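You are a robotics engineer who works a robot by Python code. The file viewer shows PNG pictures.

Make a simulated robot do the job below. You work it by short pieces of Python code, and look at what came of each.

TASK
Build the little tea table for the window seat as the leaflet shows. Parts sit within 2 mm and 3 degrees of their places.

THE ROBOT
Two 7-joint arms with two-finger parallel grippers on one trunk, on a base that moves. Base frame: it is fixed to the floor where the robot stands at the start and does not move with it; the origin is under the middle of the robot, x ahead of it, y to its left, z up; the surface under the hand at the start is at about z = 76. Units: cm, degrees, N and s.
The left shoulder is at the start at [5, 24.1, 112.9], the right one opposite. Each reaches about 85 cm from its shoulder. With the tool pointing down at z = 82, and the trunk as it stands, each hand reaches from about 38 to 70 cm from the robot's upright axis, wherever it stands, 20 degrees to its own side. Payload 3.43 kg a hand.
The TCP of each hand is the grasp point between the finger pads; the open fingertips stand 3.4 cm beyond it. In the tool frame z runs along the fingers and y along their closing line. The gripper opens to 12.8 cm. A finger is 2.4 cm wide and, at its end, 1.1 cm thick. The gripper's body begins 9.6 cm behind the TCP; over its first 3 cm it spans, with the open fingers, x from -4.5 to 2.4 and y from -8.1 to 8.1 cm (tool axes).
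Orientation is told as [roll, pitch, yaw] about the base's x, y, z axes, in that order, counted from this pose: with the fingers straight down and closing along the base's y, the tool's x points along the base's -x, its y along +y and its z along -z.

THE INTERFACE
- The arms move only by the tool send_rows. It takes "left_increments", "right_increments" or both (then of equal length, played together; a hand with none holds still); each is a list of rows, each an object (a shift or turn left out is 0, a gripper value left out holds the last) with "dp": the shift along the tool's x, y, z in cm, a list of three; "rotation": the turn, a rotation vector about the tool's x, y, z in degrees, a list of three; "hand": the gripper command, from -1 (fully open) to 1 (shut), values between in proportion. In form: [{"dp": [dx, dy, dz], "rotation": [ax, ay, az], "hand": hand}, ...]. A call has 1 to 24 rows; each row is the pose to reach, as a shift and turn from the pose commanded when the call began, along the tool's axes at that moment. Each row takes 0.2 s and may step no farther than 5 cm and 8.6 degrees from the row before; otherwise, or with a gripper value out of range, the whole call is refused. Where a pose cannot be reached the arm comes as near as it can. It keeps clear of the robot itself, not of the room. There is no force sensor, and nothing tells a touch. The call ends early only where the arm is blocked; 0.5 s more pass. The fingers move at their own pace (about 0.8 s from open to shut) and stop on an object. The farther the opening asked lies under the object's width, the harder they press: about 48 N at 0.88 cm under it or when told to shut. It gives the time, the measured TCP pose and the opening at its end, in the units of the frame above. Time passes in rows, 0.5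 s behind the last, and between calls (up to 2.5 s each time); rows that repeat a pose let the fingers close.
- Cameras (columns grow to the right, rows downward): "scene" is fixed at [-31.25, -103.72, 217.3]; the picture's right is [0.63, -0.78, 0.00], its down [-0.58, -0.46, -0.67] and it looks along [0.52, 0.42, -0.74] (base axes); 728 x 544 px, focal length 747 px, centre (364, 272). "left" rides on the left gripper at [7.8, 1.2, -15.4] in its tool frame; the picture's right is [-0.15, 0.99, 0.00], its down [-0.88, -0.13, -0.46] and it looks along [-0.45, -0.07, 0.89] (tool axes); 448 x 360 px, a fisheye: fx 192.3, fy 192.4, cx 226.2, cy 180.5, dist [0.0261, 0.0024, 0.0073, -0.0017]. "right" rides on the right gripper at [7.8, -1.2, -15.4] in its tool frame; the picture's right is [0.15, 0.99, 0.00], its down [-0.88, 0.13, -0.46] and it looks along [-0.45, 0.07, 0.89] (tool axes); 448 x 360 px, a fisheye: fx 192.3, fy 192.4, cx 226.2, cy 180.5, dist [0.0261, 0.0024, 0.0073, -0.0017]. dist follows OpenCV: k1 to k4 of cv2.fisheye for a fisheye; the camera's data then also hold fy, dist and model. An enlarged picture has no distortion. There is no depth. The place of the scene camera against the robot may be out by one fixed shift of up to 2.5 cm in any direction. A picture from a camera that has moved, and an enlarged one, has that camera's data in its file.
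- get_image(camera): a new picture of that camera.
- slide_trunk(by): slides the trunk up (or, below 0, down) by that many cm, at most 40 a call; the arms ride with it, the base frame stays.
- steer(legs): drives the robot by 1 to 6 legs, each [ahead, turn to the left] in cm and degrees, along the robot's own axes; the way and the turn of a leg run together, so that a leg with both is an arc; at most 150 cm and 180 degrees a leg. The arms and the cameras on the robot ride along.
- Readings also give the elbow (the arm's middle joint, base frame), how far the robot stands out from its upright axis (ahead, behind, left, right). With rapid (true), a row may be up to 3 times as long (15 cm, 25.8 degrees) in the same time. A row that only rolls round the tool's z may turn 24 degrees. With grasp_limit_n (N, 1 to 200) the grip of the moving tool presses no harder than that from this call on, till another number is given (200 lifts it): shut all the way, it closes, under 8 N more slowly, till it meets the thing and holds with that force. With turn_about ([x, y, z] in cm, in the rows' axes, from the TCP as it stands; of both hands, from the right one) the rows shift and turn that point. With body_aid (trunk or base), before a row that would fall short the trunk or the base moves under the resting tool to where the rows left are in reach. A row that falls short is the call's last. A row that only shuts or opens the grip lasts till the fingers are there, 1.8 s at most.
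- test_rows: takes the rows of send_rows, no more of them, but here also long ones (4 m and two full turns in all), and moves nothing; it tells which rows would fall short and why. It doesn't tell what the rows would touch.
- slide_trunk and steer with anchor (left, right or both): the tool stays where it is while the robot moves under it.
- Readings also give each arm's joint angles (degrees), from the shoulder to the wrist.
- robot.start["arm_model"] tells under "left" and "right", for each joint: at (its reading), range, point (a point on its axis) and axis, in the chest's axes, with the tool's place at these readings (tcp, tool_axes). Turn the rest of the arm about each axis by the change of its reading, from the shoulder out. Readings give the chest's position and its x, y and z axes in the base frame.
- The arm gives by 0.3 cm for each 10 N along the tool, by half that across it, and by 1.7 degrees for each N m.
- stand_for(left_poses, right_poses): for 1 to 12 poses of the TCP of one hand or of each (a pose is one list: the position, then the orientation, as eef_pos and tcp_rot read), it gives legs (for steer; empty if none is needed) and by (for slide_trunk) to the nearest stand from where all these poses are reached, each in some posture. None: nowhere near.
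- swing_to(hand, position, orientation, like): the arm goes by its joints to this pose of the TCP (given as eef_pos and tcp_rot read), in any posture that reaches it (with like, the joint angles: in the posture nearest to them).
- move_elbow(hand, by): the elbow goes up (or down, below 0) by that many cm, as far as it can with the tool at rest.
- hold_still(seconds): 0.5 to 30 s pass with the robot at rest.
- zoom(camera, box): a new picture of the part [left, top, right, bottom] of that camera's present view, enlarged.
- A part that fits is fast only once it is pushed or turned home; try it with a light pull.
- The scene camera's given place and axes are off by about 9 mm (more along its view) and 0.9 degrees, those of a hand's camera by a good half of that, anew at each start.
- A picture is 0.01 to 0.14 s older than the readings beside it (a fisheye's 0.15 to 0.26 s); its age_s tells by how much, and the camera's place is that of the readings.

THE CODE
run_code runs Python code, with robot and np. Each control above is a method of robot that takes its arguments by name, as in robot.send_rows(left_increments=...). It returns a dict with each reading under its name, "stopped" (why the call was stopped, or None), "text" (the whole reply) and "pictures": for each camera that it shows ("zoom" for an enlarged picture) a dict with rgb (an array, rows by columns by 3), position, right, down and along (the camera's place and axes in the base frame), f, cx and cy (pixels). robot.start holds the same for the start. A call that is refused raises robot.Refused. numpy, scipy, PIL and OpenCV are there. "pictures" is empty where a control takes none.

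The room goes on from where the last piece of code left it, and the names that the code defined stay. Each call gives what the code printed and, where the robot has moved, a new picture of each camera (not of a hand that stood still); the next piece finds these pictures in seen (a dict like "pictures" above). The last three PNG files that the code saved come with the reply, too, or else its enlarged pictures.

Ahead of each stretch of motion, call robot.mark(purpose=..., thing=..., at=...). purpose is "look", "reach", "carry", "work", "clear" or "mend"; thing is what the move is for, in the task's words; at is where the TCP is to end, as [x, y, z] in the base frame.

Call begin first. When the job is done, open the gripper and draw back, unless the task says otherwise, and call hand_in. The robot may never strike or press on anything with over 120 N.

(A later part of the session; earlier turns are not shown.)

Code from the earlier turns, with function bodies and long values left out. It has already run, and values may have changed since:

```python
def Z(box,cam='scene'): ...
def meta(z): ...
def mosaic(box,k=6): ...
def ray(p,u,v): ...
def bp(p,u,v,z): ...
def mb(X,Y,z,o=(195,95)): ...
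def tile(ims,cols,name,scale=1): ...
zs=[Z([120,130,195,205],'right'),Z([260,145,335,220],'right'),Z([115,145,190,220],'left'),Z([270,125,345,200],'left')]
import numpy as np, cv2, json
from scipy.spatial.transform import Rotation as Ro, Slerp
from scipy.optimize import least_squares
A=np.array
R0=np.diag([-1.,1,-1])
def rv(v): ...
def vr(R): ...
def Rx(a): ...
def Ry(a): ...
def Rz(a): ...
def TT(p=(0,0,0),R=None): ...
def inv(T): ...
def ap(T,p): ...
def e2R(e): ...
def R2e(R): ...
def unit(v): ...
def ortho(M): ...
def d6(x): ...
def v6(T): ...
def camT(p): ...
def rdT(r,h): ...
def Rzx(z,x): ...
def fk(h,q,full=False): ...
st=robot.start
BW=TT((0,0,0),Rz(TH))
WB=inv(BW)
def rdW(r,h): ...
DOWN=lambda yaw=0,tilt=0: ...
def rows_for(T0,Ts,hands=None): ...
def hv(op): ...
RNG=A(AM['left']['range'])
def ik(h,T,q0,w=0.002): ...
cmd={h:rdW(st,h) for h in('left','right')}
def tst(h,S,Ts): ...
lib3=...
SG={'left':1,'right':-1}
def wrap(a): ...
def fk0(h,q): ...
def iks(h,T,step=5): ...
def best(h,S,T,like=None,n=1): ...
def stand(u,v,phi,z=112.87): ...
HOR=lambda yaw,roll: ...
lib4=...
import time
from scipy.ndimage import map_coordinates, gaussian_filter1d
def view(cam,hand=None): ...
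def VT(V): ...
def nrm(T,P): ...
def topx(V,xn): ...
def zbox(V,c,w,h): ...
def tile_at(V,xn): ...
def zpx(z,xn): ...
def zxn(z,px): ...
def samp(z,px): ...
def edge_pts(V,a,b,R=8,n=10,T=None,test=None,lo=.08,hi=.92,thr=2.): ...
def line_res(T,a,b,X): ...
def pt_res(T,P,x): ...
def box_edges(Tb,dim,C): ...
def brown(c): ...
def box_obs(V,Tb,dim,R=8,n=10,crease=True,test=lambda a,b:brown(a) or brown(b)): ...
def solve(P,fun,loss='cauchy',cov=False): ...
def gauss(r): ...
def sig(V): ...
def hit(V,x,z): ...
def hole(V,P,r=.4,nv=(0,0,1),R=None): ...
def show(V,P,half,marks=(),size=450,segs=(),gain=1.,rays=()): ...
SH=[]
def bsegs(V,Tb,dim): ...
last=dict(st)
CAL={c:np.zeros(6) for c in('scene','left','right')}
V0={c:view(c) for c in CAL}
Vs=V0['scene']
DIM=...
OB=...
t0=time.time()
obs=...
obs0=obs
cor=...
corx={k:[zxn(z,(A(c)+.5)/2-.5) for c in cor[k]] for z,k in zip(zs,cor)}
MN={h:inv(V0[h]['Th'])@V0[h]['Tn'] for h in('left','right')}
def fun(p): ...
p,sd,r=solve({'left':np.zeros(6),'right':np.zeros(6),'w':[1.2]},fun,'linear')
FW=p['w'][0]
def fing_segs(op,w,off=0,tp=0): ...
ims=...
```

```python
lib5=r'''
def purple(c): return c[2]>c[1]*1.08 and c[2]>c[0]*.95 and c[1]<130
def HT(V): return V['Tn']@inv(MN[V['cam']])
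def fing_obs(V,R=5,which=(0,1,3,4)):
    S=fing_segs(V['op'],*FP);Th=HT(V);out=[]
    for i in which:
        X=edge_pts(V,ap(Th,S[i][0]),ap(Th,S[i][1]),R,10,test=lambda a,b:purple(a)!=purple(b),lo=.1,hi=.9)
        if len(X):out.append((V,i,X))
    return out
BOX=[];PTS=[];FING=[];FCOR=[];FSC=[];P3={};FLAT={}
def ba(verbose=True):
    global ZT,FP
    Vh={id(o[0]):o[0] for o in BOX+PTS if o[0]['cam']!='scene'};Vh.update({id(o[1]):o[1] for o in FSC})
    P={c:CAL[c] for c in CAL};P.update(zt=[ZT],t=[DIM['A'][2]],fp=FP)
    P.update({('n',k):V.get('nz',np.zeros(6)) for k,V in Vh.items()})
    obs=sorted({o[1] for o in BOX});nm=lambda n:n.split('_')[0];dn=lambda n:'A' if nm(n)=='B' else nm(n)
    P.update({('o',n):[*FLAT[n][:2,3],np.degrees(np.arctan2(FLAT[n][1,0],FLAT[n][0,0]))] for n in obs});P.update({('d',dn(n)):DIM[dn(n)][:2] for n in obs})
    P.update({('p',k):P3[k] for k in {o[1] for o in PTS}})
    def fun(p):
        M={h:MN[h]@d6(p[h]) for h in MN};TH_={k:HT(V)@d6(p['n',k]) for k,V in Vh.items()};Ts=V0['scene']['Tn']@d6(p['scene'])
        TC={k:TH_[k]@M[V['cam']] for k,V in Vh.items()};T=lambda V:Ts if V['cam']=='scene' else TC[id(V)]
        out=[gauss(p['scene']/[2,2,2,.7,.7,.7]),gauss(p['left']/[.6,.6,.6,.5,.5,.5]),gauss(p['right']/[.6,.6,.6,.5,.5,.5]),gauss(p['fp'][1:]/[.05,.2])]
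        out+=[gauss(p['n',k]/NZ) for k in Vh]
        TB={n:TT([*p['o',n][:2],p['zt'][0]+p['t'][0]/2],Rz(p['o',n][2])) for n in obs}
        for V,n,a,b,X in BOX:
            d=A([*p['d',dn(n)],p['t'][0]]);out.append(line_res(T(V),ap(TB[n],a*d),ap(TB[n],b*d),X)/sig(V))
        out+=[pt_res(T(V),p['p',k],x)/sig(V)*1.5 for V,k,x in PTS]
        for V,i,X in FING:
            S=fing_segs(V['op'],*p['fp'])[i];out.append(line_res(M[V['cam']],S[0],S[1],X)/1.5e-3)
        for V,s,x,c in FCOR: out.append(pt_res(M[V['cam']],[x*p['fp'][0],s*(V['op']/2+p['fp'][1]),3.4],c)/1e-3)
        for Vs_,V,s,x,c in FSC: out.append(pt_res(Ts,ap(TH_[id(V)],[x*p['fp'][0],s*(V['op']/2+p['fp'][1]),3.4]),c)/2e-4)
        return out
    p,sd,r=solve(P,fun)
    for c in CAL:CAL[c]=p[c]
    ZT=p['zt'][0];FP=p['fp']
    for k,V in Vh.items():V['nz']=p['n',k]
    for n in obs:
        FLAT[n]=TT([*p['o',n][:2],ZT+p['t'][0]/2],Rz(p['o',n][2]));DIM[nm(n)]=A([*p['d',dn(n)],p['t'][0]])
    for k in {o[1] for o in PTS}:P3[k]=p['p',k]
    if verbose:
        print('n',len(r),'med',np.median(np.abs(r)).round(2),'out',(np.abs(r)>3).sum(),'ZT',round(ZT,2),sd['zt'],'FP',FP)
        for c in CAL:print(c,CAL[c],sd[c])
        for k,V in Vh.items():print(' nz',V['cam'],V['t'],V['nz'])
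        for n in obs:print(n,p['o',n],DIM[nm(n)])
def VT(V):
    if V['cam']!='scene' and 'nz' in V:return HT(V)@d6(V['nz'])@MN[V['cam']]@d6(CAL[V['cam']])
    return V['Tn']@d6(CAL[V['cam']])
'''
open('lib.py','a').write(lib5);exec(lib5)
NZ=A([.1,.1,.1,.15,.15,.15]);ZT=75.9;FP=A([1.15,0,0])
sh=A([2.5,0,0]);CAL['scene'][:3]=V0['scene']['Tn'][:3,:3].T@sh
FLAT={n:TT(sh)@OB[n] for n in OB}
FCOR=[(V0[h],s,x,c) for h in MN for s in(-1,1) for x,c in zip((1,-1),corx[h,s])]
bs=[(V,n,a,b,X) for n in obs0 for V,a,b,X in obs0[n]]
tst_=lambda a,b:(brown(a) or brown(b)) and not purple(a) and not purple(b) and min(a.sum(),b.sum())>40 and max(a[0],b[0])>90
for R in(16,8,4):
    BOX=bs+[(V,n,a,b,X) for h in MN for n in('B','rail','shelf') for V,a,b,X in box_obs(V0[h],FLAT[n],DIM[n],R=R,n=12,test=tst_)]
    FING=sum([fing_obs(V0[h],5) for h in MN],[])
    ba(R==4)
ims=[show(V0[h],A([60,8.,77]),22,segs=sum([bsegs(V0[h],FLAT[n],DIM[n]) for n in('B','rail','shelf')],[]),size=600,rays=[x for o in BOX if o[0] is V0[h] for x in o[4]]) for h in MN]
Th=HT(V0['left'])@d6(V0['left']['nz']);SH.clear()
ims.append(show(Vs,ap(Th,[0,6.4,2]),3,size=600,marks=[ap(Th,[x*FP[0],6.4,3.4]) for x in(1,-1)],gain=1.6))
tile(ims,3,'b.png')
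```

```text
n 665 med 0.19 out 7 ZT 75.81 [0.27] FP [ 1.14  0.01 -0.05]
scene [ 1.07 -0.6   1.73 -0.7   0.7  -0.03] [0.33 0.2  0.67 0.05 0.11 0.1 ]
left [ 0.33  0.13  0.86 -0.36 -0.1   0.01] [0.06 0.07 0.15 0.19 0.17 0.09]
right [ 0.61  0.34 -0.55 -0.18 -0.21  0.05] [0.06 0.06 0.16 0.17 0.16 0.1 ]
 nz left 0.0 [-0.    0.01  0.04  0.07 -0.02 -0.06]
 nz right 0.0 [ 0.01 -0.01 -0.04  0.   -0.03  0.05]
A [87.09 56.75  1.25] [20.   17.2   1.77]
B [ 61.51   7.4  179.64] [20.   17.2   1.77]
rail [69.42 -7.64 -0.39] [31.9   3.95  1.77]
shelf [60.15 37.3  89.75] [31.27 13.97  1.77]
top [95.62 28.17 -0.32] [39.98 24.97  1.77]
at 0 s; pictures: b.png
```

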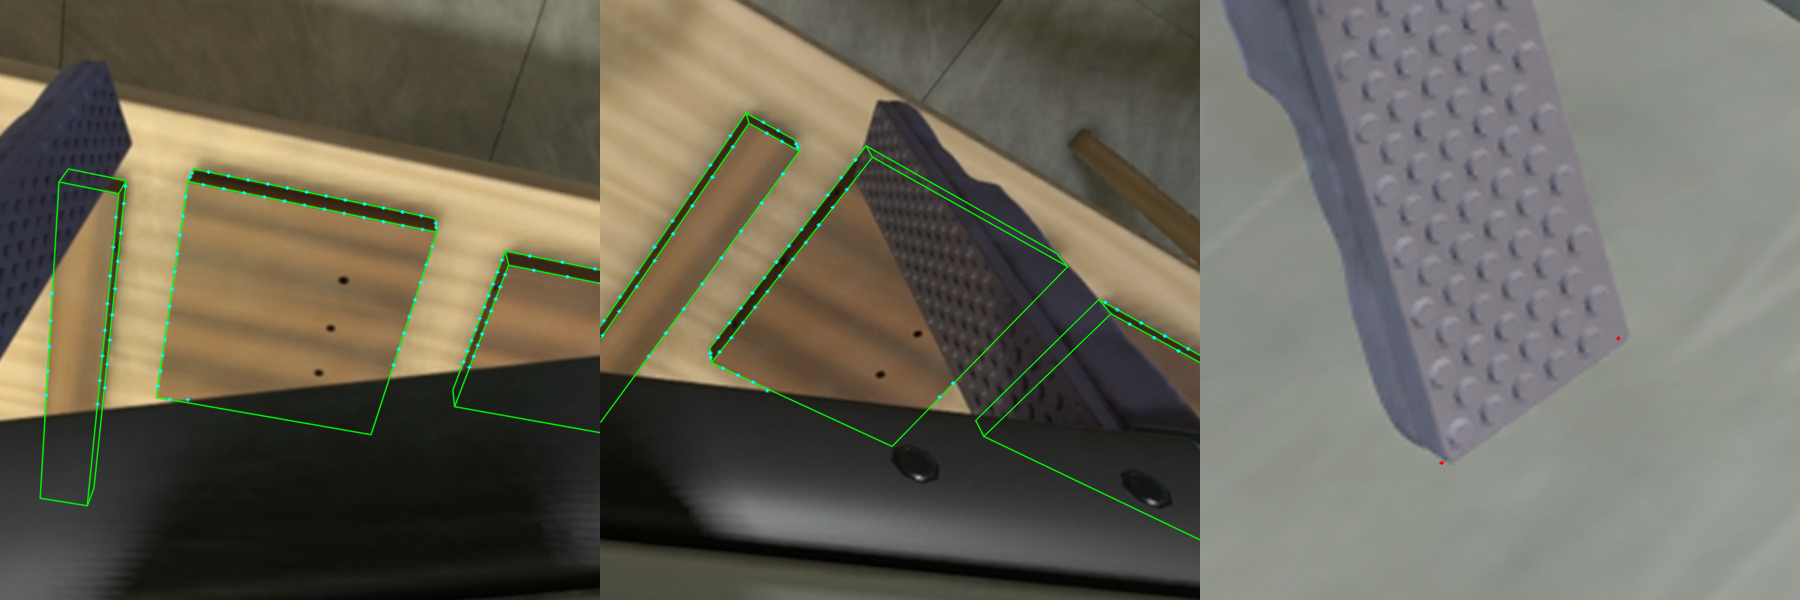

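```python
FSC=[(Vs,V0['left'],1,1,SH[0](250.5,462)),(Vs,V0['left'],1,-1,SH[0](429,336))]
ba()
def holes(V,Tb,pts,nv,r=.4):
    out=[]
    for q in pts:
        n=Tb[:3,:3]@nv;P=ap(Tb,q);x=hole(V,P,r,n);T=VT(V);d=T[:3,:3]@[*x,1];Q=T[:3,3]+d*((P-T[:3,3])@n)/(d@n)
        out.append(np.r_[ap(inv(Tb),Q),hole.r,hole.e])
    return A(out)
print('A',holes(Vs,FLAT['A'],[[x,-3.3,.885] for x in(-4.5,0,4.5)],[0,0,1]))
print('B',holes(V0['left'],FLAT['B'],[[x,-3.3,.885] for x in(-4.5,0,4.5)],[0,0,1]))
print('Bedge',holes(V0['right'],FLAT['B'],[[x,8.6,0] for x in(-7,0)],[0,1,0]),holes(Vs,FLAT['B'],[[x,8.6,0] for x in(-7,7)],[0,1,0]))
print('top',holes(Vs,FLAT['top'],[[x,10.5,.885] for x in(-11,11)],[0,0,1]))
def sx(u,v): return A([(u-364)/747.3,(v-272)/747.3])
print('table',[hit(Vs,sx(*q),ZT).round(1) for q in [(165.5,149),(372,84),(728,480),(405,544)]])
def tx(X,Y): return sx(325+X/6,280+Y/6)
DW=A([hit(Vs,tx(*q),ZT+3.3) for q in [(375,692),(317,721),(258,750),(469,716),(505,766),(352,773),(293,802),(233,832),(387,825),(364,909)]]);print(DW)
print('rack',[hit(Vs,tx(*q),ZT).round(1) for q in [(402,310),(802,845),(960,762)]])
ims=[show(Vs,A([56,-38,77.]),7,marks=DW,size=600),show(V0['right'],A([56,-38,77.]),7,marks=DW,size=600),show(Vs,A([47.5,50,72.]),12,size=600)]
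tile(ims,3,'b.png')
```

```text
n 669 med 0.2 out 7 ZT 75.86 [0.24] FP [ 1.15  0.03 -0.04]
scene [ 0.96 -0.71  1.63 -0.72  0.72 -0.07] [0.29 0.14 0.65 0.04 0.1  0.1 ]
left [ 0.33  0.16  0.79 -0.28 -0.08 -0.01] [0.06 0.06 0.13 0.15 0.17 0.09]
right [ 0.62  0.34 -0.62 -0.18 -0.22  0.04] [0.06 0.06 0.14 0.17 0.16 0.09]
 nz left 0.0 [-0.02 -0.    0.04  0.08 -0.02 -0.06]
 nz right 0.0 [ 0.02  0.   -0.04  0.01 -0.03  0.03]
A [87.   56.73  1.29] [20.   17.19  1.77]
B [ 61.46   7.39 179.68] [20.   17.19  1.77]
rail [69.37 -7.64 -0.35] [31.92  3.95  1.77]
shelf [60.07 37.27 89.79] [31.25 13.97  1.77]
top [95.56 28.17 -0.28] [40.   24.96  1.77]
A [[-4.5  -3.19  0.88  0.38  0.01]
 [-0.   -3.19  0.88  0.36  0.01]
 [ 4.5  -3.18  0.88  0.39  0.01]]
B [[-4.51 -3.22  0.89  0.36  0.01]
 [-0.01 -3.21  0.89  0.33  0.01]
 [ 4.5  -3.18  0.89  0.37  0.  ]]
Bedge [[-6.47  8.6   0.04  0.36  0.02]
 [ 0.03  8.6   0.02  0.39  0.01]] [[-6.5   8.6   0.01  0.38  0.01]
 [ 6.5   8.6   0.01  0.39  0.01]]
top [[-11.    10.4    0.88   0.4    0.01]
 [ 11.    10.38   0.88   0.39   0.01]]
table [array([48. , 71.2, 75.9]), array([117.7,  70. ,  75.9]), array([110.5, -84.8,  75.9]), array([ 46.6, -63.3,  75.9])]
[[ 59.64 -35.1   79.16]
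 [ 57.22 -35.11  79.16]
 [ 54.8  -35.1   79.16]
 [ 62.04 -37.62  79.16]
 [ 62.05 -39.99  79.16]
 [ 57.21 -37.55  79.16]
 [ 54.8  -37.53  79.16]
 [ 52.37 -37.53  79.16]
 [ 57.19 -39.95  79.16]
 [ 54.78 -42.38  79.16]]
rack [array([ 70.8, -18.9,  75.9]), array([ 70.8, -46.4,  75.9]), array([ 77.7, -46.4,  75.9])]
at 0 s; pictures: b.png
```

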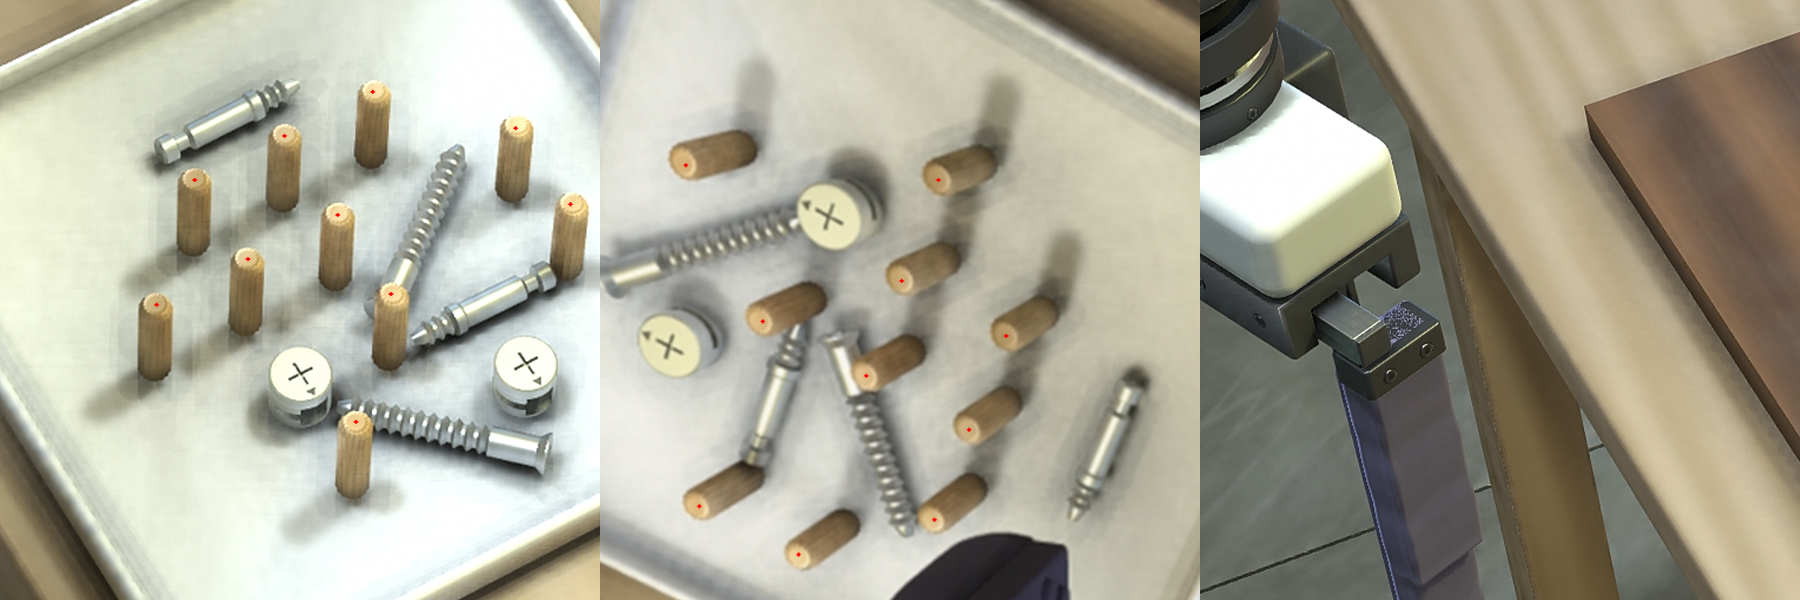

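```python
lib6=r'''
LOG=[]
def mark(purpose,thing,P):
    P=A(P,float);P=P[:3,3] if P.ndim==2 else P
    robot.mark(purpose=purpose,thing=thing,at=[round(float(x),1) for x in ap(BW,P)])
def chest(r=None):
    r=r or last;return WB@TT(r['chest position'],Rz(r['robot x, y, heading'][2]))
def upd(r,quiet=False):
    global last
    last={**last,**{k:v for k,v in r.items() if k!='pictures'}};LOG.append((last,{h:cmd[h].copy() for h in cmd}))
    if r.get('stopped'):print('STOPPED',r['stopped'],'|',r['text'][:600])
def dev(h,T=None):
    T=rdW(last,h) if T is None else T;return np.r_[T[:3,3]-cmd[h][:3,3],vr(T[:3,:3]@cmd[h][:3,:3].T)]
def rep(hs=('left','right')):
    for h in hs:print(h,'t',last['time_s'],'cmd',cmd[h][:3,3],'dev',dev(h),'op',last[h+'_opening'],'q',np.round(last[h+'_joint angles']).astype(int).tolist())
def lerp(Ta,Tb,s): return TT(Ta[:3,3]*(1-s)+Tb[:3,3]*s,rv(s*vr(Tb[:3,:3]@Ta[:3,:3].T))@Ta[:3,:3])
def path(T0,wps,v=4.,w=7.5,blend=1.2,n=None,ease=2.):
    """flowing path through the poses; a pose may be (T,v) to set the pace of its stretch"""
    P=[T0];c=[]
    for x in wps:
        T,vv=x if isinstance(x,tuple) else (x,v)
        c.append(max(np.linalg.norm(T[:3,3]-P[-1][:3,3])/vv,np.linalg.norm(vr(T[:3,:3]@P[-1][:3,:3].T))/w,1e-3));P.append(T)
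    S=np.r_[0,np.cumsum(c)]
    def at(s):
        i=min(max(np.searchsorted(S,s)-1,0),len(c)-1);return lerp(P[i],P[i+1],(s-S[i])/c[i])
    def sm(s):
        for i in range(1,len(c)):
            b=min(blend,c[i-1]/2,c[i]/2)
            if abs(s-S[i])<b:
                t=(s-S[i]+b)/2/b;return lerp(lerp(at(S[i]-b),P[i],t),lerp(P[i],at(S[i]+b),t),t)
        return at(s)
    N=max(n or 0,int(np.ceil(S[-1]+ease*.9)),1);t=np.arange(N)+.5
    e=max(min(ease,N/2),.01);sp=np.minimum(1,np.minimum(t,N-t)/e);s=np.cumsum(sp)/sp.sum()*S[-1]
    return [sm(x) for x in s[:-1]]+[P[-1]]
def plan(left=None,right=None,lo=None,ro=None,hold=0,**kw):
    W={h:w for h,w in(('left',left),('right',right)) if w is not None}
    W={h:(w if isinstance(w,list) else [w]) for h,w in W.items()}
    N=max(len(path(cmd[h],W[h],**kw)) for h in W);kw['n']=N
    Ps={h:path(cmd[h],W[h],**kw) for h in W};Ps={h:p+[p[-1]]*hold for h,p in Ps.items()};Hs={}
    for h,o in(('left',lo),('right',ro)):
        if h in W:
            Hs[h]=[None]*(N+hold)
            for f,op in(o if isinstance(o,list) else [] if o is None else [(0,o)]):Hs[h][min(int(f*N),N+hold-1)]=hv(op)
    return Ps,Hs
def check(Ps):
    out=[]
    for h,P in Ps.items():
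        k=np.unique(np.linspace(0,len(P)-1,min(24,len(P))).round().astype(int))
        out.append(robot.test_rows(**{h+'_increments':rows_for(cmd[h],[P[i] for i in k])})['text'])
    return out
def play(Ps,Hs=None,test=True,quiet=False,**kw):
    if test:
        t=check(Ps)
        if any('every row' not in x for x in t):raise RuntimeError(str(t))
    N=len(next(iter(Ps.values())));nc=-(-N//24);cuts=np.linspace(0,N,nc+1).round().astype(int)
    for a,b in zip(cuts,cuts[1:]):
        r=robot.send_rows(**{h+'_increments':rows_for(cmd[h],Ps[h][a:b],Hs[h][a:b] if Hs else None) for h in Ps},**kw)
        for h in Ps:cmd[h]=Ps[h][b-1].copy()
        upd(r)
        if r['stopped']:
            rep(Ps);raise RuntimeError('stopped')
    if not quiet:rep(Ps)
    return r
def go(left=None,right=None,lo=None,ro=None,test=True,quiet=False,lim=None,**kw):
    return play(*plan(left,right,lo,ro,**kw),test=test,quiet=quiet,**({'grasp_limit_n':lim} if lim else {}))
def grip(h,op,n=2,lim=None,quiet=False):
    return play({h:[cmd[h]]*n},{h:[hv(op)]*n},test=False,quiet=quiet,**({'grasp_limit_n':lim} if lim else {}))
def ride(r):
    C0=chest();upd(r)
    for h in cmd:cmd[h]=chest()@inv(C0)@cmd[h]
    print('chest',v6(chest()));rep()
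def mv(T,d): return TT(d)@T
def fwd(T,d): return T@TT((0,0,d))
def tip(P,R): return TT(A(P,float)-3.4*R[:,2],R)     # TCP pose that puts the fingertips' middle at P
'''
open('lib.py','a').write(lib6);exec(lib6)
mark('reach','shelf board',[44,4,118])
r=robot.steer(legs=[[14.5,-13.6]]);print(r['text']);ride(r)
r=robot.slide_trunk(by=9);ride(r)
V1={c:view(c) for c in CAL}
for h in MN:print(v6(inv(V1[h]['Th'])@V1[h]['Tn']),v6(MN[h]))
```

```text
time_s: 1.7
left_eef_pos: [42.85, -13.23, 108.88]
left_tcp_rot: [0.1, 0.0, -13.7]
left_opening: 12.79
left_joint angles: [111.0, 4.0, -73.3, 98.7, -65.9, 103.6, -79.2]
left_elbow: [53.37, 13.61, 124.68]
right_eef_pos: [39.6, -46.09, 108.69]
right_tcp_rot: [0.0, 0.0, -13.8]
right_opening: 12.8
right_joint angles: [-8.5, 116.4, 30.2, 111.0, -58.1, 98.0, -147.6]
right_elbow: [11.23, -53.87, 127.13]
trunk travel left (down, up): [-30.0, 10.1]
robot x, y, heading: [14.62, -1.95, -13.8]
stands out: [40.2, 28.0, 30.1, 58.7]
chest position: [14.61, -1.78, 112.83]
chest axes: [[0.9716, -0.2367, -0.0002], [0.2367, 0.9716, 0.0001], [0.0002, -0.0001, 1.0]]
chest [ 14.25   3.7  112.83   0.     0.     7.7 ]
left t 1.7 cmd [ 44.81   3.43 108.74] dev [-0.09 -0.03  0.14  0.1   0.01  0.2 ] op 12.79 q [111, 4, -73, 99, -66, 104, -79]
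right t 1.7 cmd [ 53.79 -28.29 108.74] dev [-0.06 -0.08 -0.05  0.11 -0.09  0.2 ] op 12.8 q [-8, 116, 30, 111, -58, 98, -148]
chest [ 14.22   3.7  121.97   0.     0.     7.7 ]
left t 3.3 cmd [ 44.79   3.43 117.88] dev [ 0.01 -0.09 -0.22  0.1   0.01  0.2 ] op 12.79 q [111, 4, -73, 99, -66, 104, -79]
right t 3.3 cmd [ 53.77 -28.29 117.88] dev [-0.01 -0.01 -0.11  0.11 -0.09  0.2 ] op 12.8 q [-9, 116, 30, 111, -58, 98, -148]
[  7.76   1.18 -15.39 -19.91 -23.41  96.26] [  7.7    1.03 -15.29 -20.12 -23.33  96.32]
[  7.72  -1.14 -15.27 -22.25 -19.28  79.9 ] [  7.89  -1.22 -15.32 -22.5  -19.28  80.04]
at 3 s; pictures: scene, right, left
```

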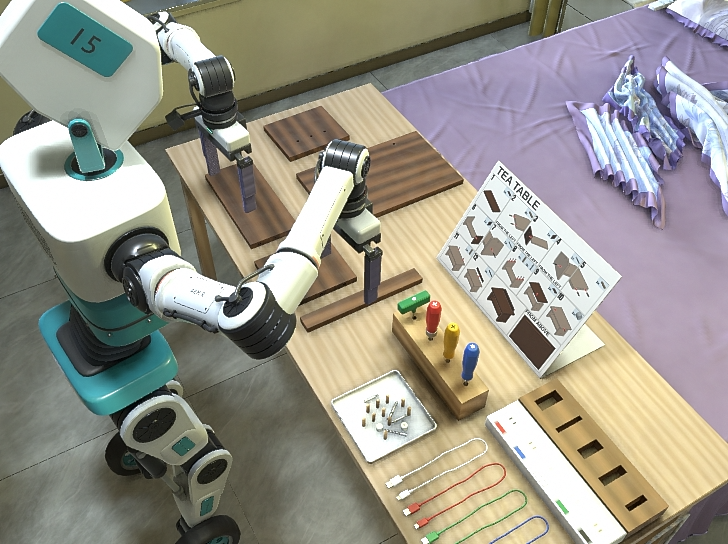

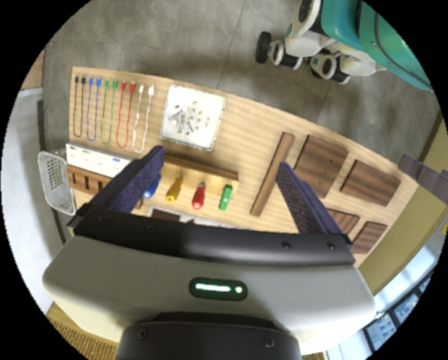

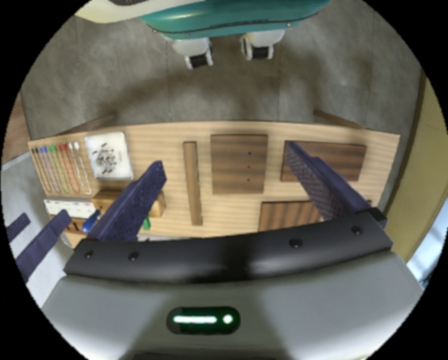

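```python
np.set_printoptions(precision=3)
for V in(V0,V1):print(v6(inv(V['left']['Tn'])@V['right']['Tn']),V['left']['Tn'][:3,3],V['left']['Tn'][2,:3],V['right']['Tn'][2,:3])
np.set_printoptions(precision=2)
def addviews(Vs_,names,Rs=(10,5,3),n=10):
    global BOX
    keep=list(BOX)
    for R in Rs:
        BOX=keep+[(V,k,a,b,X) for V in Vs_ for k in names for V,a,b,X in box_obs(V,FLAT[k],DIM[k.split('_')[0]],R=R,n=n,test=tst_)]
        ba(R==Rs[-1])
BOX+=[(V,k,a,b,X) for k in ('shelf','top','rail') for V,a,b,X in box_obs(V1['scene'],FLAT[k],DIM[k],R=3,n=10)]
addviews([V1['left'],V1['right']],['B','rail','shelf','top'],Rs=(8,4))
V=V1['left'];X=edge_pts(V,[47.5,0,ZT-.3],[47.7,60,ZT-.3],25,10);print(A([hit(V,x,ZT-.6) for x in X]))
V=V1['right']
tile([show(V,A([74,-32,88.]),15,size=600),show(V1['scene'],A([74,-32,84.]),15,size=600),show(V1['left'],A([50,37,76.]),15,size=600,rays=X)],3,'b.png')
```

```text
[-33.807   8.526   4.34    0.107   7.626 -14.755] [ 22.186   5.096 124.07 ] [-0.     0.457 -0.889] [ 0.001  0.456 -0.89 ]
[-33.813   8.549   4.468   0.052   7.652 -14.862] [ 36.953   3.432 133.05 ] [-0.002  0.456 -0.89 ] [-0.001  0.455 -0.891]
n 1147 med 0.22 out 28 ZT 75.86 [0.17] FP [ 1.15  0.03 -0.06]
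scene [ 1.09 -0.7   1.65 -0.72  0.67 -0.1 ] [0.21 0.1  0.43 0.03 0.08 0.07]
left [ 0.31  0.12  0.79 -0.39 -0.02 -0.02] [0.05 0.05 0.11 0.14 0.12 0.09]
right [ 0.61  0.34 -0.63 -0.19 -0.2   0.06] [0.05 0.05 0.12 0.12 0.12 0.09]
 nz left 0.0 [-0.    0.    0.05  0.12  0.1  -0.06]
 nz right 0.0 [ 0.03 -0.   -0.03  0.02 -0.02 -0.03]
 nz left 3.3 [-0.03 -0.01  0.08 -0.04 -0.13 -0.03]
 nz right 3.3 [ 0.02  0.02 -0.1  -0.03 -0.01  0.08]
A [86.93 56.76  1.34] [20.   17.19  1.77]
B [ 61.43   7.39 179.71] [20.   17.19  1.77]
rail [69.35 -7.63 -0.3 ] [31.92  3.95  1.77]
shelf [60.02 37.28 89.83] [31.28 13.98  1.77]
top [95.51 28.21 -0.25] [39.99 24.96  1.77]
[[47.62  4.81 75.26]
 [47.69 10.44 75.26]
 [47.6  16.06 75.26]
 [47.64 21.7  75.26]
 [47.69 27.33 75.26]
 [47.71 32.97 75.26]
 [47.74 38.6  75.26]
 [47.77 44.24 75.26]
 [47.8  49.87 75.26]
 [47.78 55.49 75.26]]
at 3 s; pictures: b.png
```

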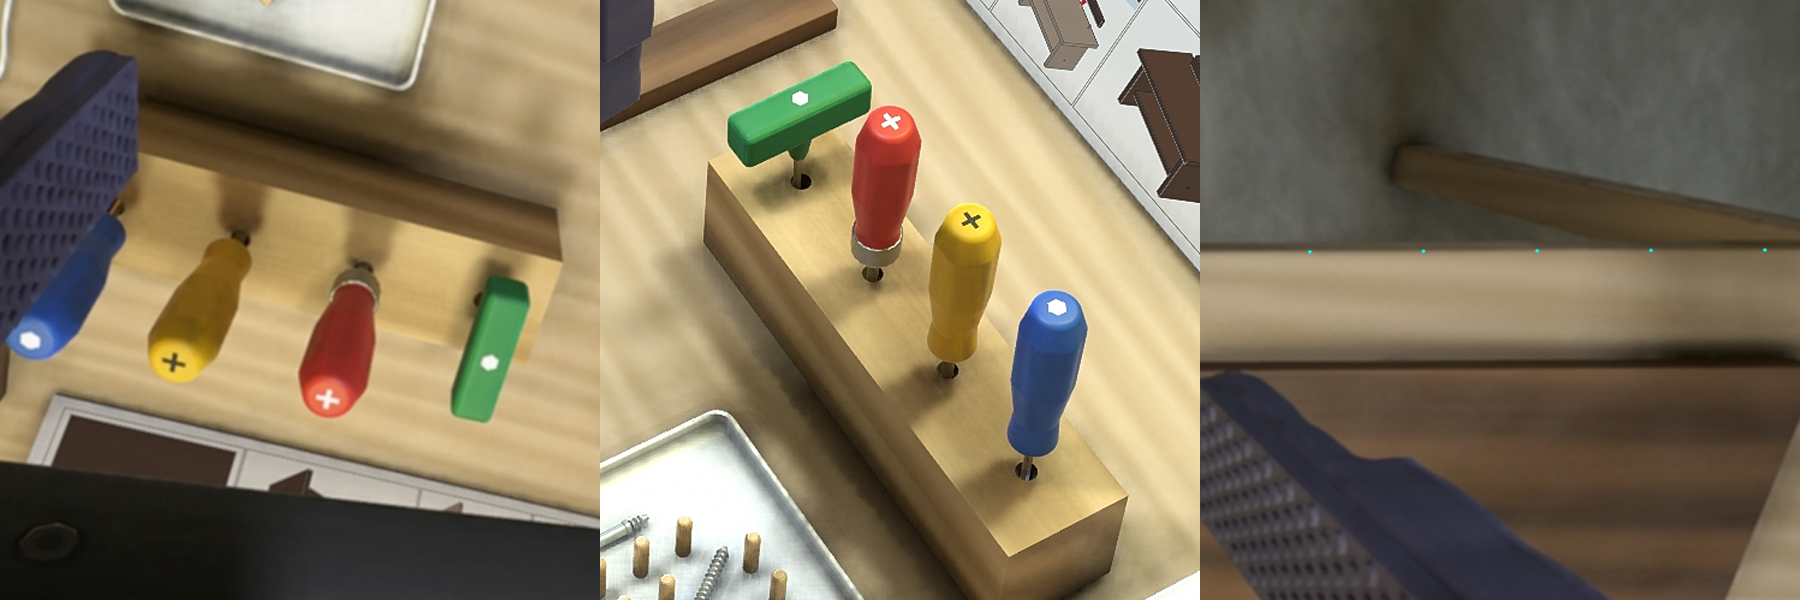

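```python
RH=DOWN(179.8,-10)
hk_pre=tip([69.6,37.3,83],RH);hk=tip([69.2,37.3,76.65],RH);hk_end=tip([57.95,37.25,76.65],RH)
RP=HOR(0,-90)
pin_pre=tip([39.5,40.3,76.75],RP);pin=tip([47.2,40.3,76.75],RP)
w1=[TT((56,24,104),DOWN(95,0)),hk_pre]
mid=lerp(hk_end,pin_pre,.55);mid=tip([45,40.3,84.5],mid[:3,:3])
w2=[mv(hk_end,[0,0,5]),mid,tip([39,40.3,79.5],lerp(hk_end,pin_pre,.9)[:3,:3]),pin_pre]
P=path(cmd['left'],w1,w=8.3);print(len(P))
def simq(h,P,S=None,q=None):
    S=chest() if S is None else S;q=A(last[h+'_joint angles']) if q is None else q;out=[]
    for T in P:
        Q=best(h,S,T,q)
        if Q is None:out.append(np.full(11,np.nan));continue
        q=Q[:7];out.append(Q)
    return A(out)
full=P+path(hk_pre,[hk,hk_end])+path(hk_end,w2+[pin])
print(check({'left':full}))
Q=simq('left',full);print(Q[::4].round(0))
up=[mv(pin,[0,0,6]),TT((51,30,98),HOR(0,-120)),TT((52,20,96),HOR(0,-180))]
print(check({'left':full+path(pin,up)}))
print(check({'left':full+path(pin,up[:1]+[TT((51,30,98),HOR(0,-60)),TT((52,20,92),HOR(0,0))])}))
Rr=DOWN(-90,0);print(check(plan(right=tip([57,-39,86],Rr))[0]))
```

```text
23
['left hand would fall short: row 17, 18, 19, 20, 21, 22, 23, 24 (row 17: joint 3, 7 at its end (1 is at the shoulder); short by 0.9 cm and 86.0 degrees; another posture of the arm reaches the last pose; with body_aid the robot looks for a place from which the rows are in reach)']
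[[ 113.    6.  -76.   99.  -65.  101.  -79.   33.   25.   12.   14.]
 [ 111.   19.  -85.  106.  -68.   95.  -59.   33.   32.   11.   20.]
 [ 109.   31.  -95.  107.  -74.   90.  -39.   31.   38.    9.   25.]
 [ 105.   38. -103.  102.  -80.   82.  -20.   30.   42.    6.   33.]
 [  98.   41. -108.   93.  -86.   72.    2.   30.   43.    3.   39.]
 [  90.   38. -110.   78.  -90.   62.   25.   30.   42.   -1.   37.]
 [  83.   36. -110.   71.  -93.   57.   30.   31.   41.   -4.   37.]
 [  82.   50. -115.   97. -108.   53.   47.   26.   47.   -4.   32.]
 [  87.   60. -112.  108. -108.   56.   50.   22.   50.   -2.   35.]
 [  97.   86. -134.  125. -129.   26.   71.    9.   55.   -1.   13.]
 [ -50.   30.   27.  126.  -99.   39.   10.  -14.   40.  -18.   16.]
 [ -46.   -1.   33.  109.  -66.   51.  -29.  -16.   25.  -23.   20.]
 [ -36.   -6.   29.   88.  -43.   54.  -46.  -12.   22.  -26.   17.]]
['left hand would fall short: row 13, 14, 15, 16, 17, 18, 19, 20, 21, 22, 23, 24 (row 13: joint 3, 7 at its end (1 is at the shoulder); short by 1.4 cm and 83.0 degrees; no clear posture reaches the last pose from here; it does with the base -10.0 cm ahead and 0.0 to the left; it does with the tool turned by [0.0, 0.0, -15.0] degrees about the base axes; with body_aid the robot looks for a place from which the rows are in reach)']
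['left hand would fall short: row 13, 14, 15, 16, 17, 18, 19, 20, 21, 22, 23, 24 (row 13: joint 3, 7 at its end (1 is at the shoulder); short by 1.4 cm and 83.0 degrees; another posture of the arm reaches the last pose; with body_aid the robot looks for a place from which the rows are in reach)']
['every row is in reach']
at 3 s; pictures: scene
```

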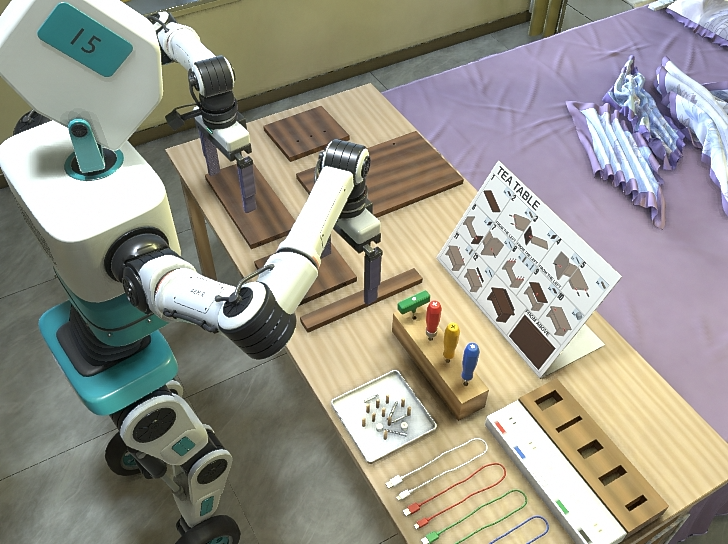

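```python
mark('reach','shelf board',hk_pre)
go(left=w1,right=tip([57,-40,86],Rr),w=8.3,ro=4.0)
V2={c:view(c) for c in CAL}
for h in MN:print(v6(inv(V2[h]['Th'])@V2[h]['Tn']))
FING+=fing_obs(V2['right'],6)+fing_obs(V2['left'],4)
addviews([V2['left']],['B','shelf','top','A'],Rs=(8,4))
tile([show(V2['right'],A([57,-39,77.5]),7.5,size=1000,marks=DW)],1,'b.png')
```

```text
left t 8.5 cmd [69.01 37.3  86.35] dev [-0.12  0.14  0.02 -0.1   0.1   0.28] op 12.79 q [84, 38, -103, 74, -95, 64, 30]
right t 8.5 cmd [ 57.  -40.   89.4] dev [ 0.    0.12 -0.08  0.1   0.1   0.1 ] op 4.07 q [-31, 101, 8, 103, -86, 64, -66]
[  7.81   1.19 -15.37 -20.   -23.16  96.37]
[  7.66  -1.18 -15.39 -22.4  -19.1   79.83]
n 1336 med 0.23 out 44 ZT 75.97 [0.09] FP [ 1.15  0.02 -0.03]
scene [ 1.   -0.7   1.91 -0.72  0.7  -0.06] [0.17 0.08 0.25 0.02 0.05 0.06]
left [ 0.34  0.11  0.82 -0.42 -0.1  -0.07] [0.03 0.03 0.04 0.1  0.09 0.06]
right [ 0.64  0.35 -0.61 -0.16 -0.25  0.08] [0.04 0.04 0.06 0.12 0.11 0.08]
 nz left 0.0 [-0.04 -0.03  0.03  0.06  0.1   0.  ]
 nz right 0.0 [ 0.03  0.   -0.05 -0.01 -0.03 -0.02]
 nz left 3.3 [-0.05 -0.06  0.06 -0.13 -0.1   0.03]
 nz right 3.3 [ 0.02  0.03 -0.11 -0.07 -0.01  0.08]
 nz left 8.5 [-0.07 -0.04  0.06  0.02 -0.03 -0.02]
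A [86.89 56.59  1.29] [19.96 17.15  1.76]
B [ 61.4    7.34 179.66] [19.96 17.15  1.76]
rail [69.3  -7.66 -0.35] [31.85  3.94  1.76]
shelf [60.02 37.17 89.78] [31.21 13.95  1.76]
top [95.42 28.08 -0.3 ] [39.91 24.91  1.76]
at 9 s; pictures: scene, right, left, b.png
```

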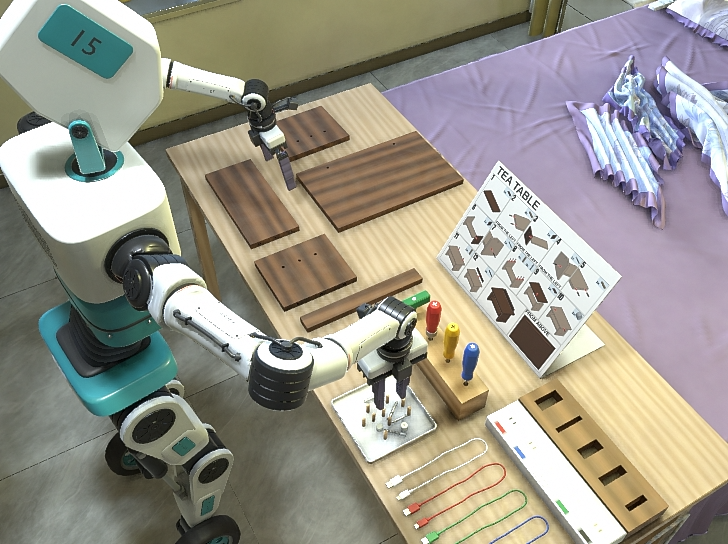

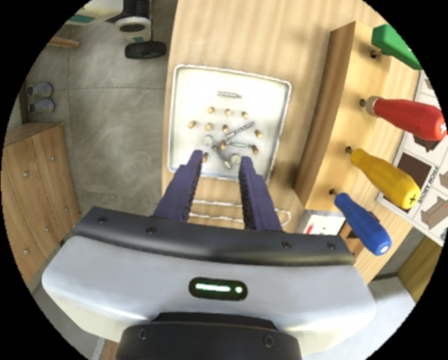

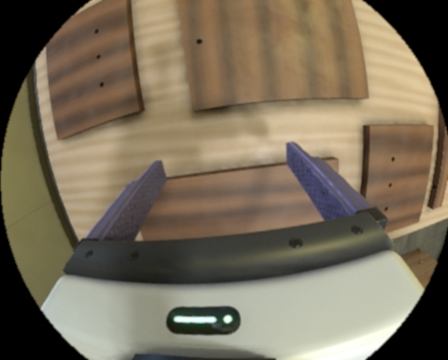

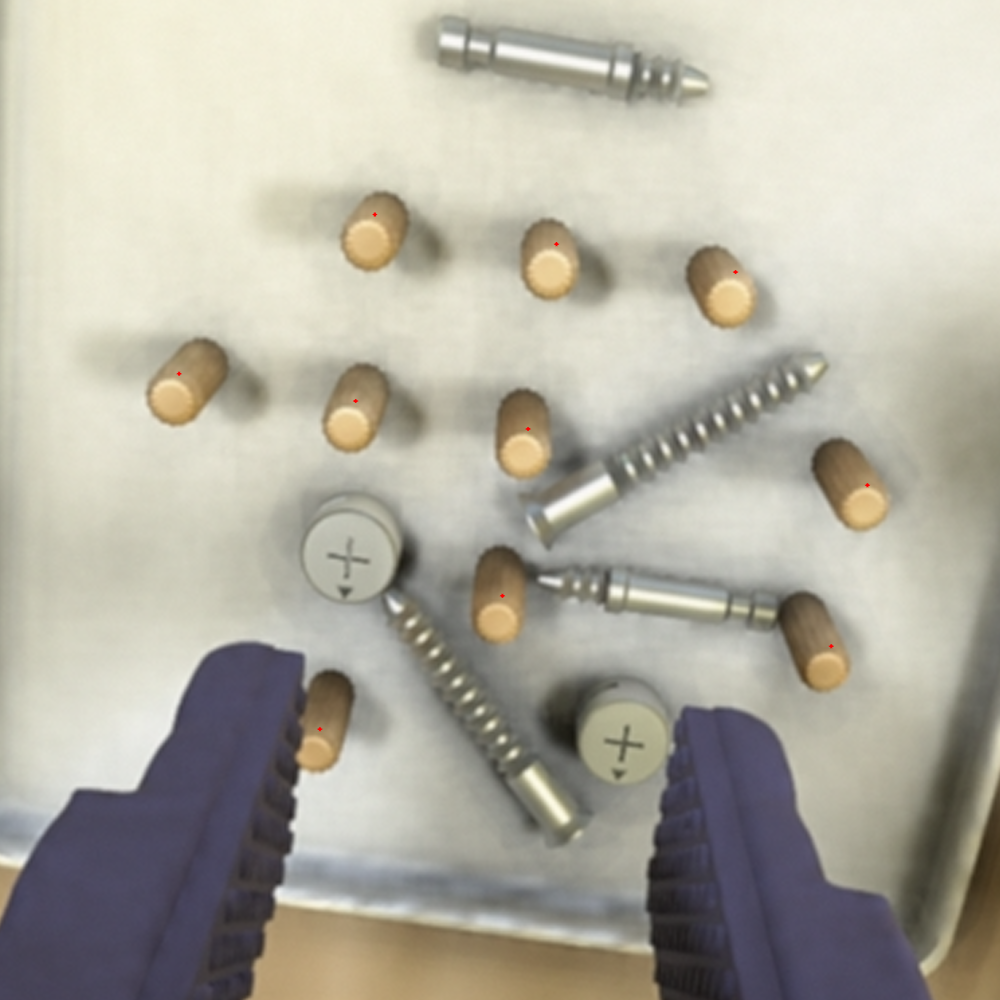

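```python
f2=SH[-1]
def disc(V,x0,r,dist,nv=(0,0,1),sign=-1,span=(.6,1.5)):
    """centre of a bright round face near the ray x0"""
    T=VT(V);z=tile_at(V,x0);P=ap(T,unit([*x0,1])*dist);c=zpx(z,x0)
    nv=unit(nv);e1=unit(np.cross(nv,[.3,.5,.81]));e2=np.cross(nv,e1)
    J=np.c_[nrm(T,P+.01*e1)-x0,nrm(T,P+.01*e2)-x0]*100*z['f'];an=np.radians(np.arange(0,360,10));dirs=np.c_[np.cos(an),np.sin(an)]
    for it in range(3):
        k=np.linspace(*span,45)*r;pr=samp(z,c+(dirs[:,None,:]*k[None,:,None])@J.T).mean(2)
        d=sign*gaussian_filter1d(pr,2,axis=1,order=1);q=dirs*k[d[:,2:-2].argmax(1)+2][:,None]
        s=least_squares(lambda p:np.linalg.norm(q-p[:2],axis=1)-p[2],[0,0,r],loss='cauchy',f_scale=.02);c=c+J@s.x[:2]
    disc.r=s.x[2];return zxn(z,c)
def tri(obs):
    M=np.zeros((3,3));b=np.zeros(3)
    for V,x in obs:
        T=VT(V);d=unit(T[:3,:3]@[*x,1]);Q=(np.eye(3)-np.outer(d,d))*(1/.03 if V['cam']=='scene' else 1/.02)**2;M+=Q;b+=Q@T[:3,3]
    P=np.linalg.solve(M,b);tri.e=[round(float(np.linalg.norm(np.cross(P-VT(V)[:3,3],unit(VT(V)[:3,:3]@[*x,1])))),3) for V,x in obs];return P
px2={0:(731,300),1:(550,272),2:(368,242),3:(865,506),4:(826,670),5:(523,454),6:(348,428),7:(173,401),8:(496,621)}
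pxs=[(375,692),(317,721),(258,750),(469,716),(505,766),(352,773),(293,802),(233,832),(387,825),(364,909)]
for i,q in px2.items():
    a=f2(*q);b=tx(*pxs[i]);P=tri([(V2['right'],a),(Vs,b)]);print(i,P,tri.e)
    P3['d%d'%i]=P
for n,q,s in(('c0',(349,558),(328,877)),('c1',(624,744),(476,871))):
    P=tri([(V2['right'],f2(*q)),(Vs,tx(*s))]);print(n,P,tri.e);P3[n]=P
for n,q,s in(('s1tip',(386,594),(353,898)),('s1head',(570,826),(490,929)),('s2tip',(828,362),(434,727)),('b0head',(436,42),(235,732)),('b0tip',(710,84),(327,688)),('b1tip',(534,579),(399,859)),('b1head',(778,611),(492,811))):
    P=tri([(V2['right'],f2(*q)),(Vs,tx(*s))]);print(n,P,tri.e);P3[n]=P
Vv=V2['scene'];SH.clear()
tile([show(Vv,P3['b0head']+[1,0,0],2.6,size=600,gain=1.2),show(V2['right'],P3['b0head']+[1.7,0,0],2.6,size=600),show(Vv,P3['s1head'],2.6,size=600,gain=1.2)],3,'b.png')
```

```text
0 [ 59.53 -35.37  79.78] [0.056, 0.126]
1 [ 57.13 -35.38  79.74] [0.056, 0.126]
2 [ 54.74 -35.36  79.7 ] [0.06, 0.135]
3 [ 61.93 -37.79  79.67] [0.042, 0.095]
4 [ 61.91 -40.18  79.73] [0.036, 0.082]
5 [ 57.13 -37.77  79.69] [0.054, 0.121]
6 [ 54.73 -37.77  79.71] [0.055, 0.123]
7 [ 52.34 -37.77  79.66] [0.065, 0.147]
8 [ 57.1  -40.16  79.71] [0.048, 0.108]
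c0 [ 54.83 -40.06  77.95] [0.052, 0.117]
c1 [ 59.42 -42.39  77.94] [0.035, 0.079]
s1tip [ 55.42 -40.79  77.1 ] [0.044, 0.098]
s1head [ 58.88 -44.22  77.19] [0.028, 0.063]
s2tip [ 61.44 -36.34  77.26] [0.023, 0.051]
b0head [ 55.21 -32.98  77.15] [0.06, 0.136]
b0tip [ 59.03 -32.96  77.09] [0.041, 0.091]
b1tip [ 57.66 -40.23  77.04] [0.048, 0.107]
b1head [ 61.53 -40.19  77.01] [0.035, 0.08]
at 9 s; pictures: b.png
```

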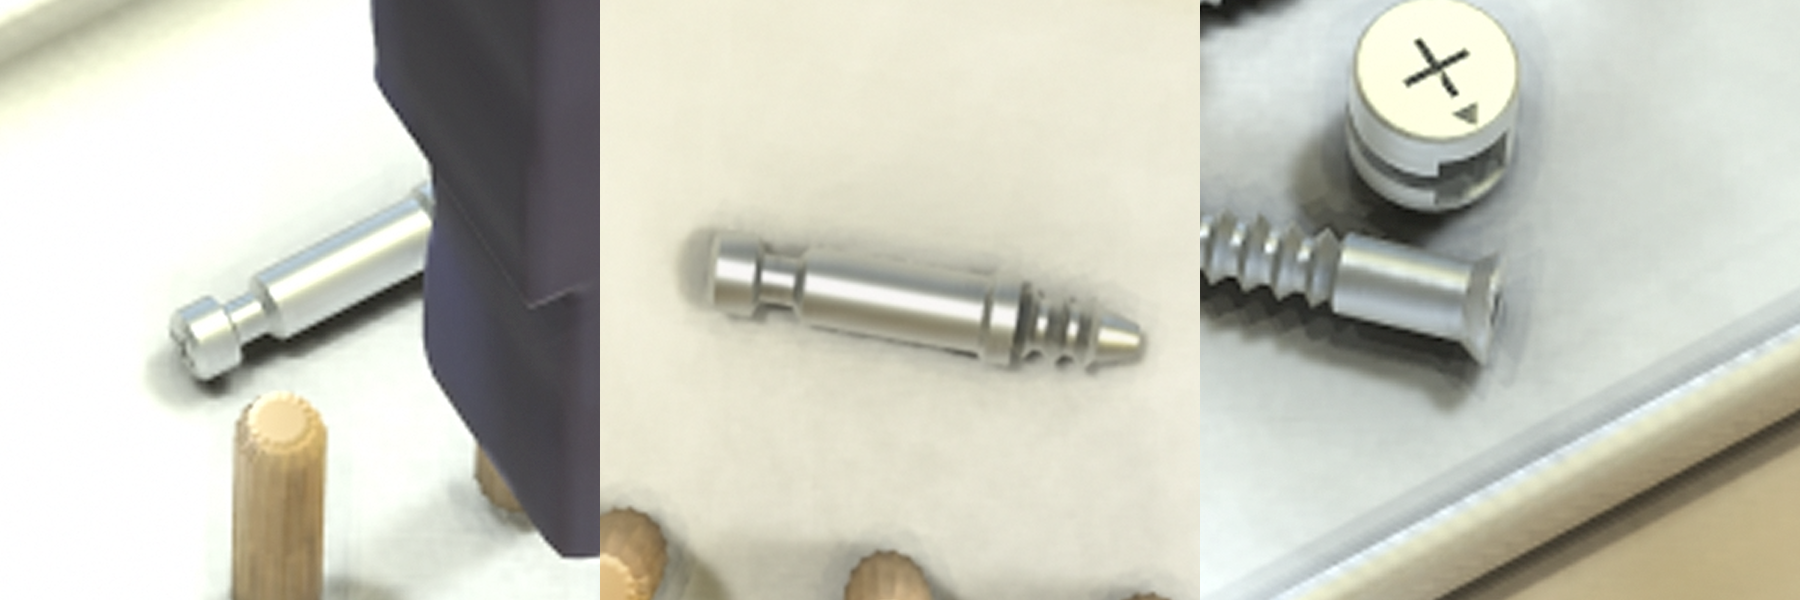

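```python
for i,q in px2.items():
    k='d%d'%i;P=P3[k]
    PTS.append((V2['right'],k,disc(V2['right'],f2(*q),.28,np.linalg.norm(P-VT(V2['right'])[:3,3]))))
    PTS.append((Vs,k,tx(*pxs[i])))
BOX+=[(V,k,a,b,X) for k in ('shelf','B') for V,a,b,X in box_obs(V2['scene'],FLAT[k],DIM[k],R=3,n=10)]
ba()
print(A([P3['d%d'%i] for i in px2]))
Vv=V2['scene']
print('shelf end holes',holes(Vv,FLAT['shelf'],[[-15.6,y,0] for y in(-4.5,0,4.5)],[-1,0,0],.35))
hk=tip([69.0,37.2,76.8],RH);hk_end=tip([57.95,37.15,76.8],RH)
mark('work','shelf board',hk_end)
go(left=[(hk,2.5),(hk_end,1.5)],blend=.8)
```

```text
n 1510 med 0.21 out 44 ZT 75.93 [0.1] FP [ 1.15  0.02 -0.04]
scene [ 1.06 -0.68  1.76 -0.72  0.69 -0.07] [0.15 0.08 0.24 0.02 0.05 0.05]
left [ 0.34  0.11  0.8  -0.42 -0.09 -0.07] [0.03 0.03 0.04 0.1  0.09 0.06]
right [ 0.63  0.35 -0.64 -0.17 -0.2   0.04] [0.04 0.04 0.06 0.12 0.11 0.08]
 nz left 0.0 [-0.02 -0.05  0.03  0.06  0.1  -0.  ]
 nz right 0.0 [ 0.03 -0.04 -0.04  0.02 -0.04  0.02]
 nz left 3.3 [-0.06 -0.07  0.05 -0.12 -0.1   0.03]
 nz right 3.3 [ 0.01 -0.02 -0.1  -0.04 -0.01  0.13]
 nz left 8.5 [-0.04 -0.06  0.09  0.02 -0.03 -0.02]
 nz right 8.5 [ 0.1  -0.07 -0.04 -0.    0.02 -0.14]
A [86.94 56.64  1.3 ] [19.98 17.17  1.77]
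B [ 61.43   7.33 179.68] [19.98 17.17  1.77]
rail [69.33 -7.68 -0.34] [31.88  3.94  1.77]
shelf [60.04 37.18 89.79] [31.24 13.96  1.77]
top [95.48 28.1  -0.29] [39.94 24.93  1.77]
[[ 59.5  -35.32  79.6 ]
 [ 57.09 -35.32  79.59]
 [ 54.68 -35.31  79.59]
 [ 61.93 -37.75  79.45]
 [ 61.92 -40.13  79.49]
 [ 57.09 -37.74  79.55]
 [ 54.68 -37.72  79.57]
 [ 52.26 -37.69  79.53]
 [ 57.08 -40.11  79.52]]
shelf end holes [[-15.6   -4.51  -0.02   0.4    0.01]
 [-15.6   -0.01  -0.02   0.25   0.01]
 [-15.6    4.48  -0.01   0.39   0.01]]
left t 11.2 cmd [57.36 37.15 80.15] dev [-0.09  0.15 -0.1  -0.   -0.1   0.4 ] op 12.79 q [79, 52, -109, 100, -111, 56, 48]
at 11 s; pictures: scene, left, 230_zoom.png, 231_zoom.png, 232_zoom.png
```

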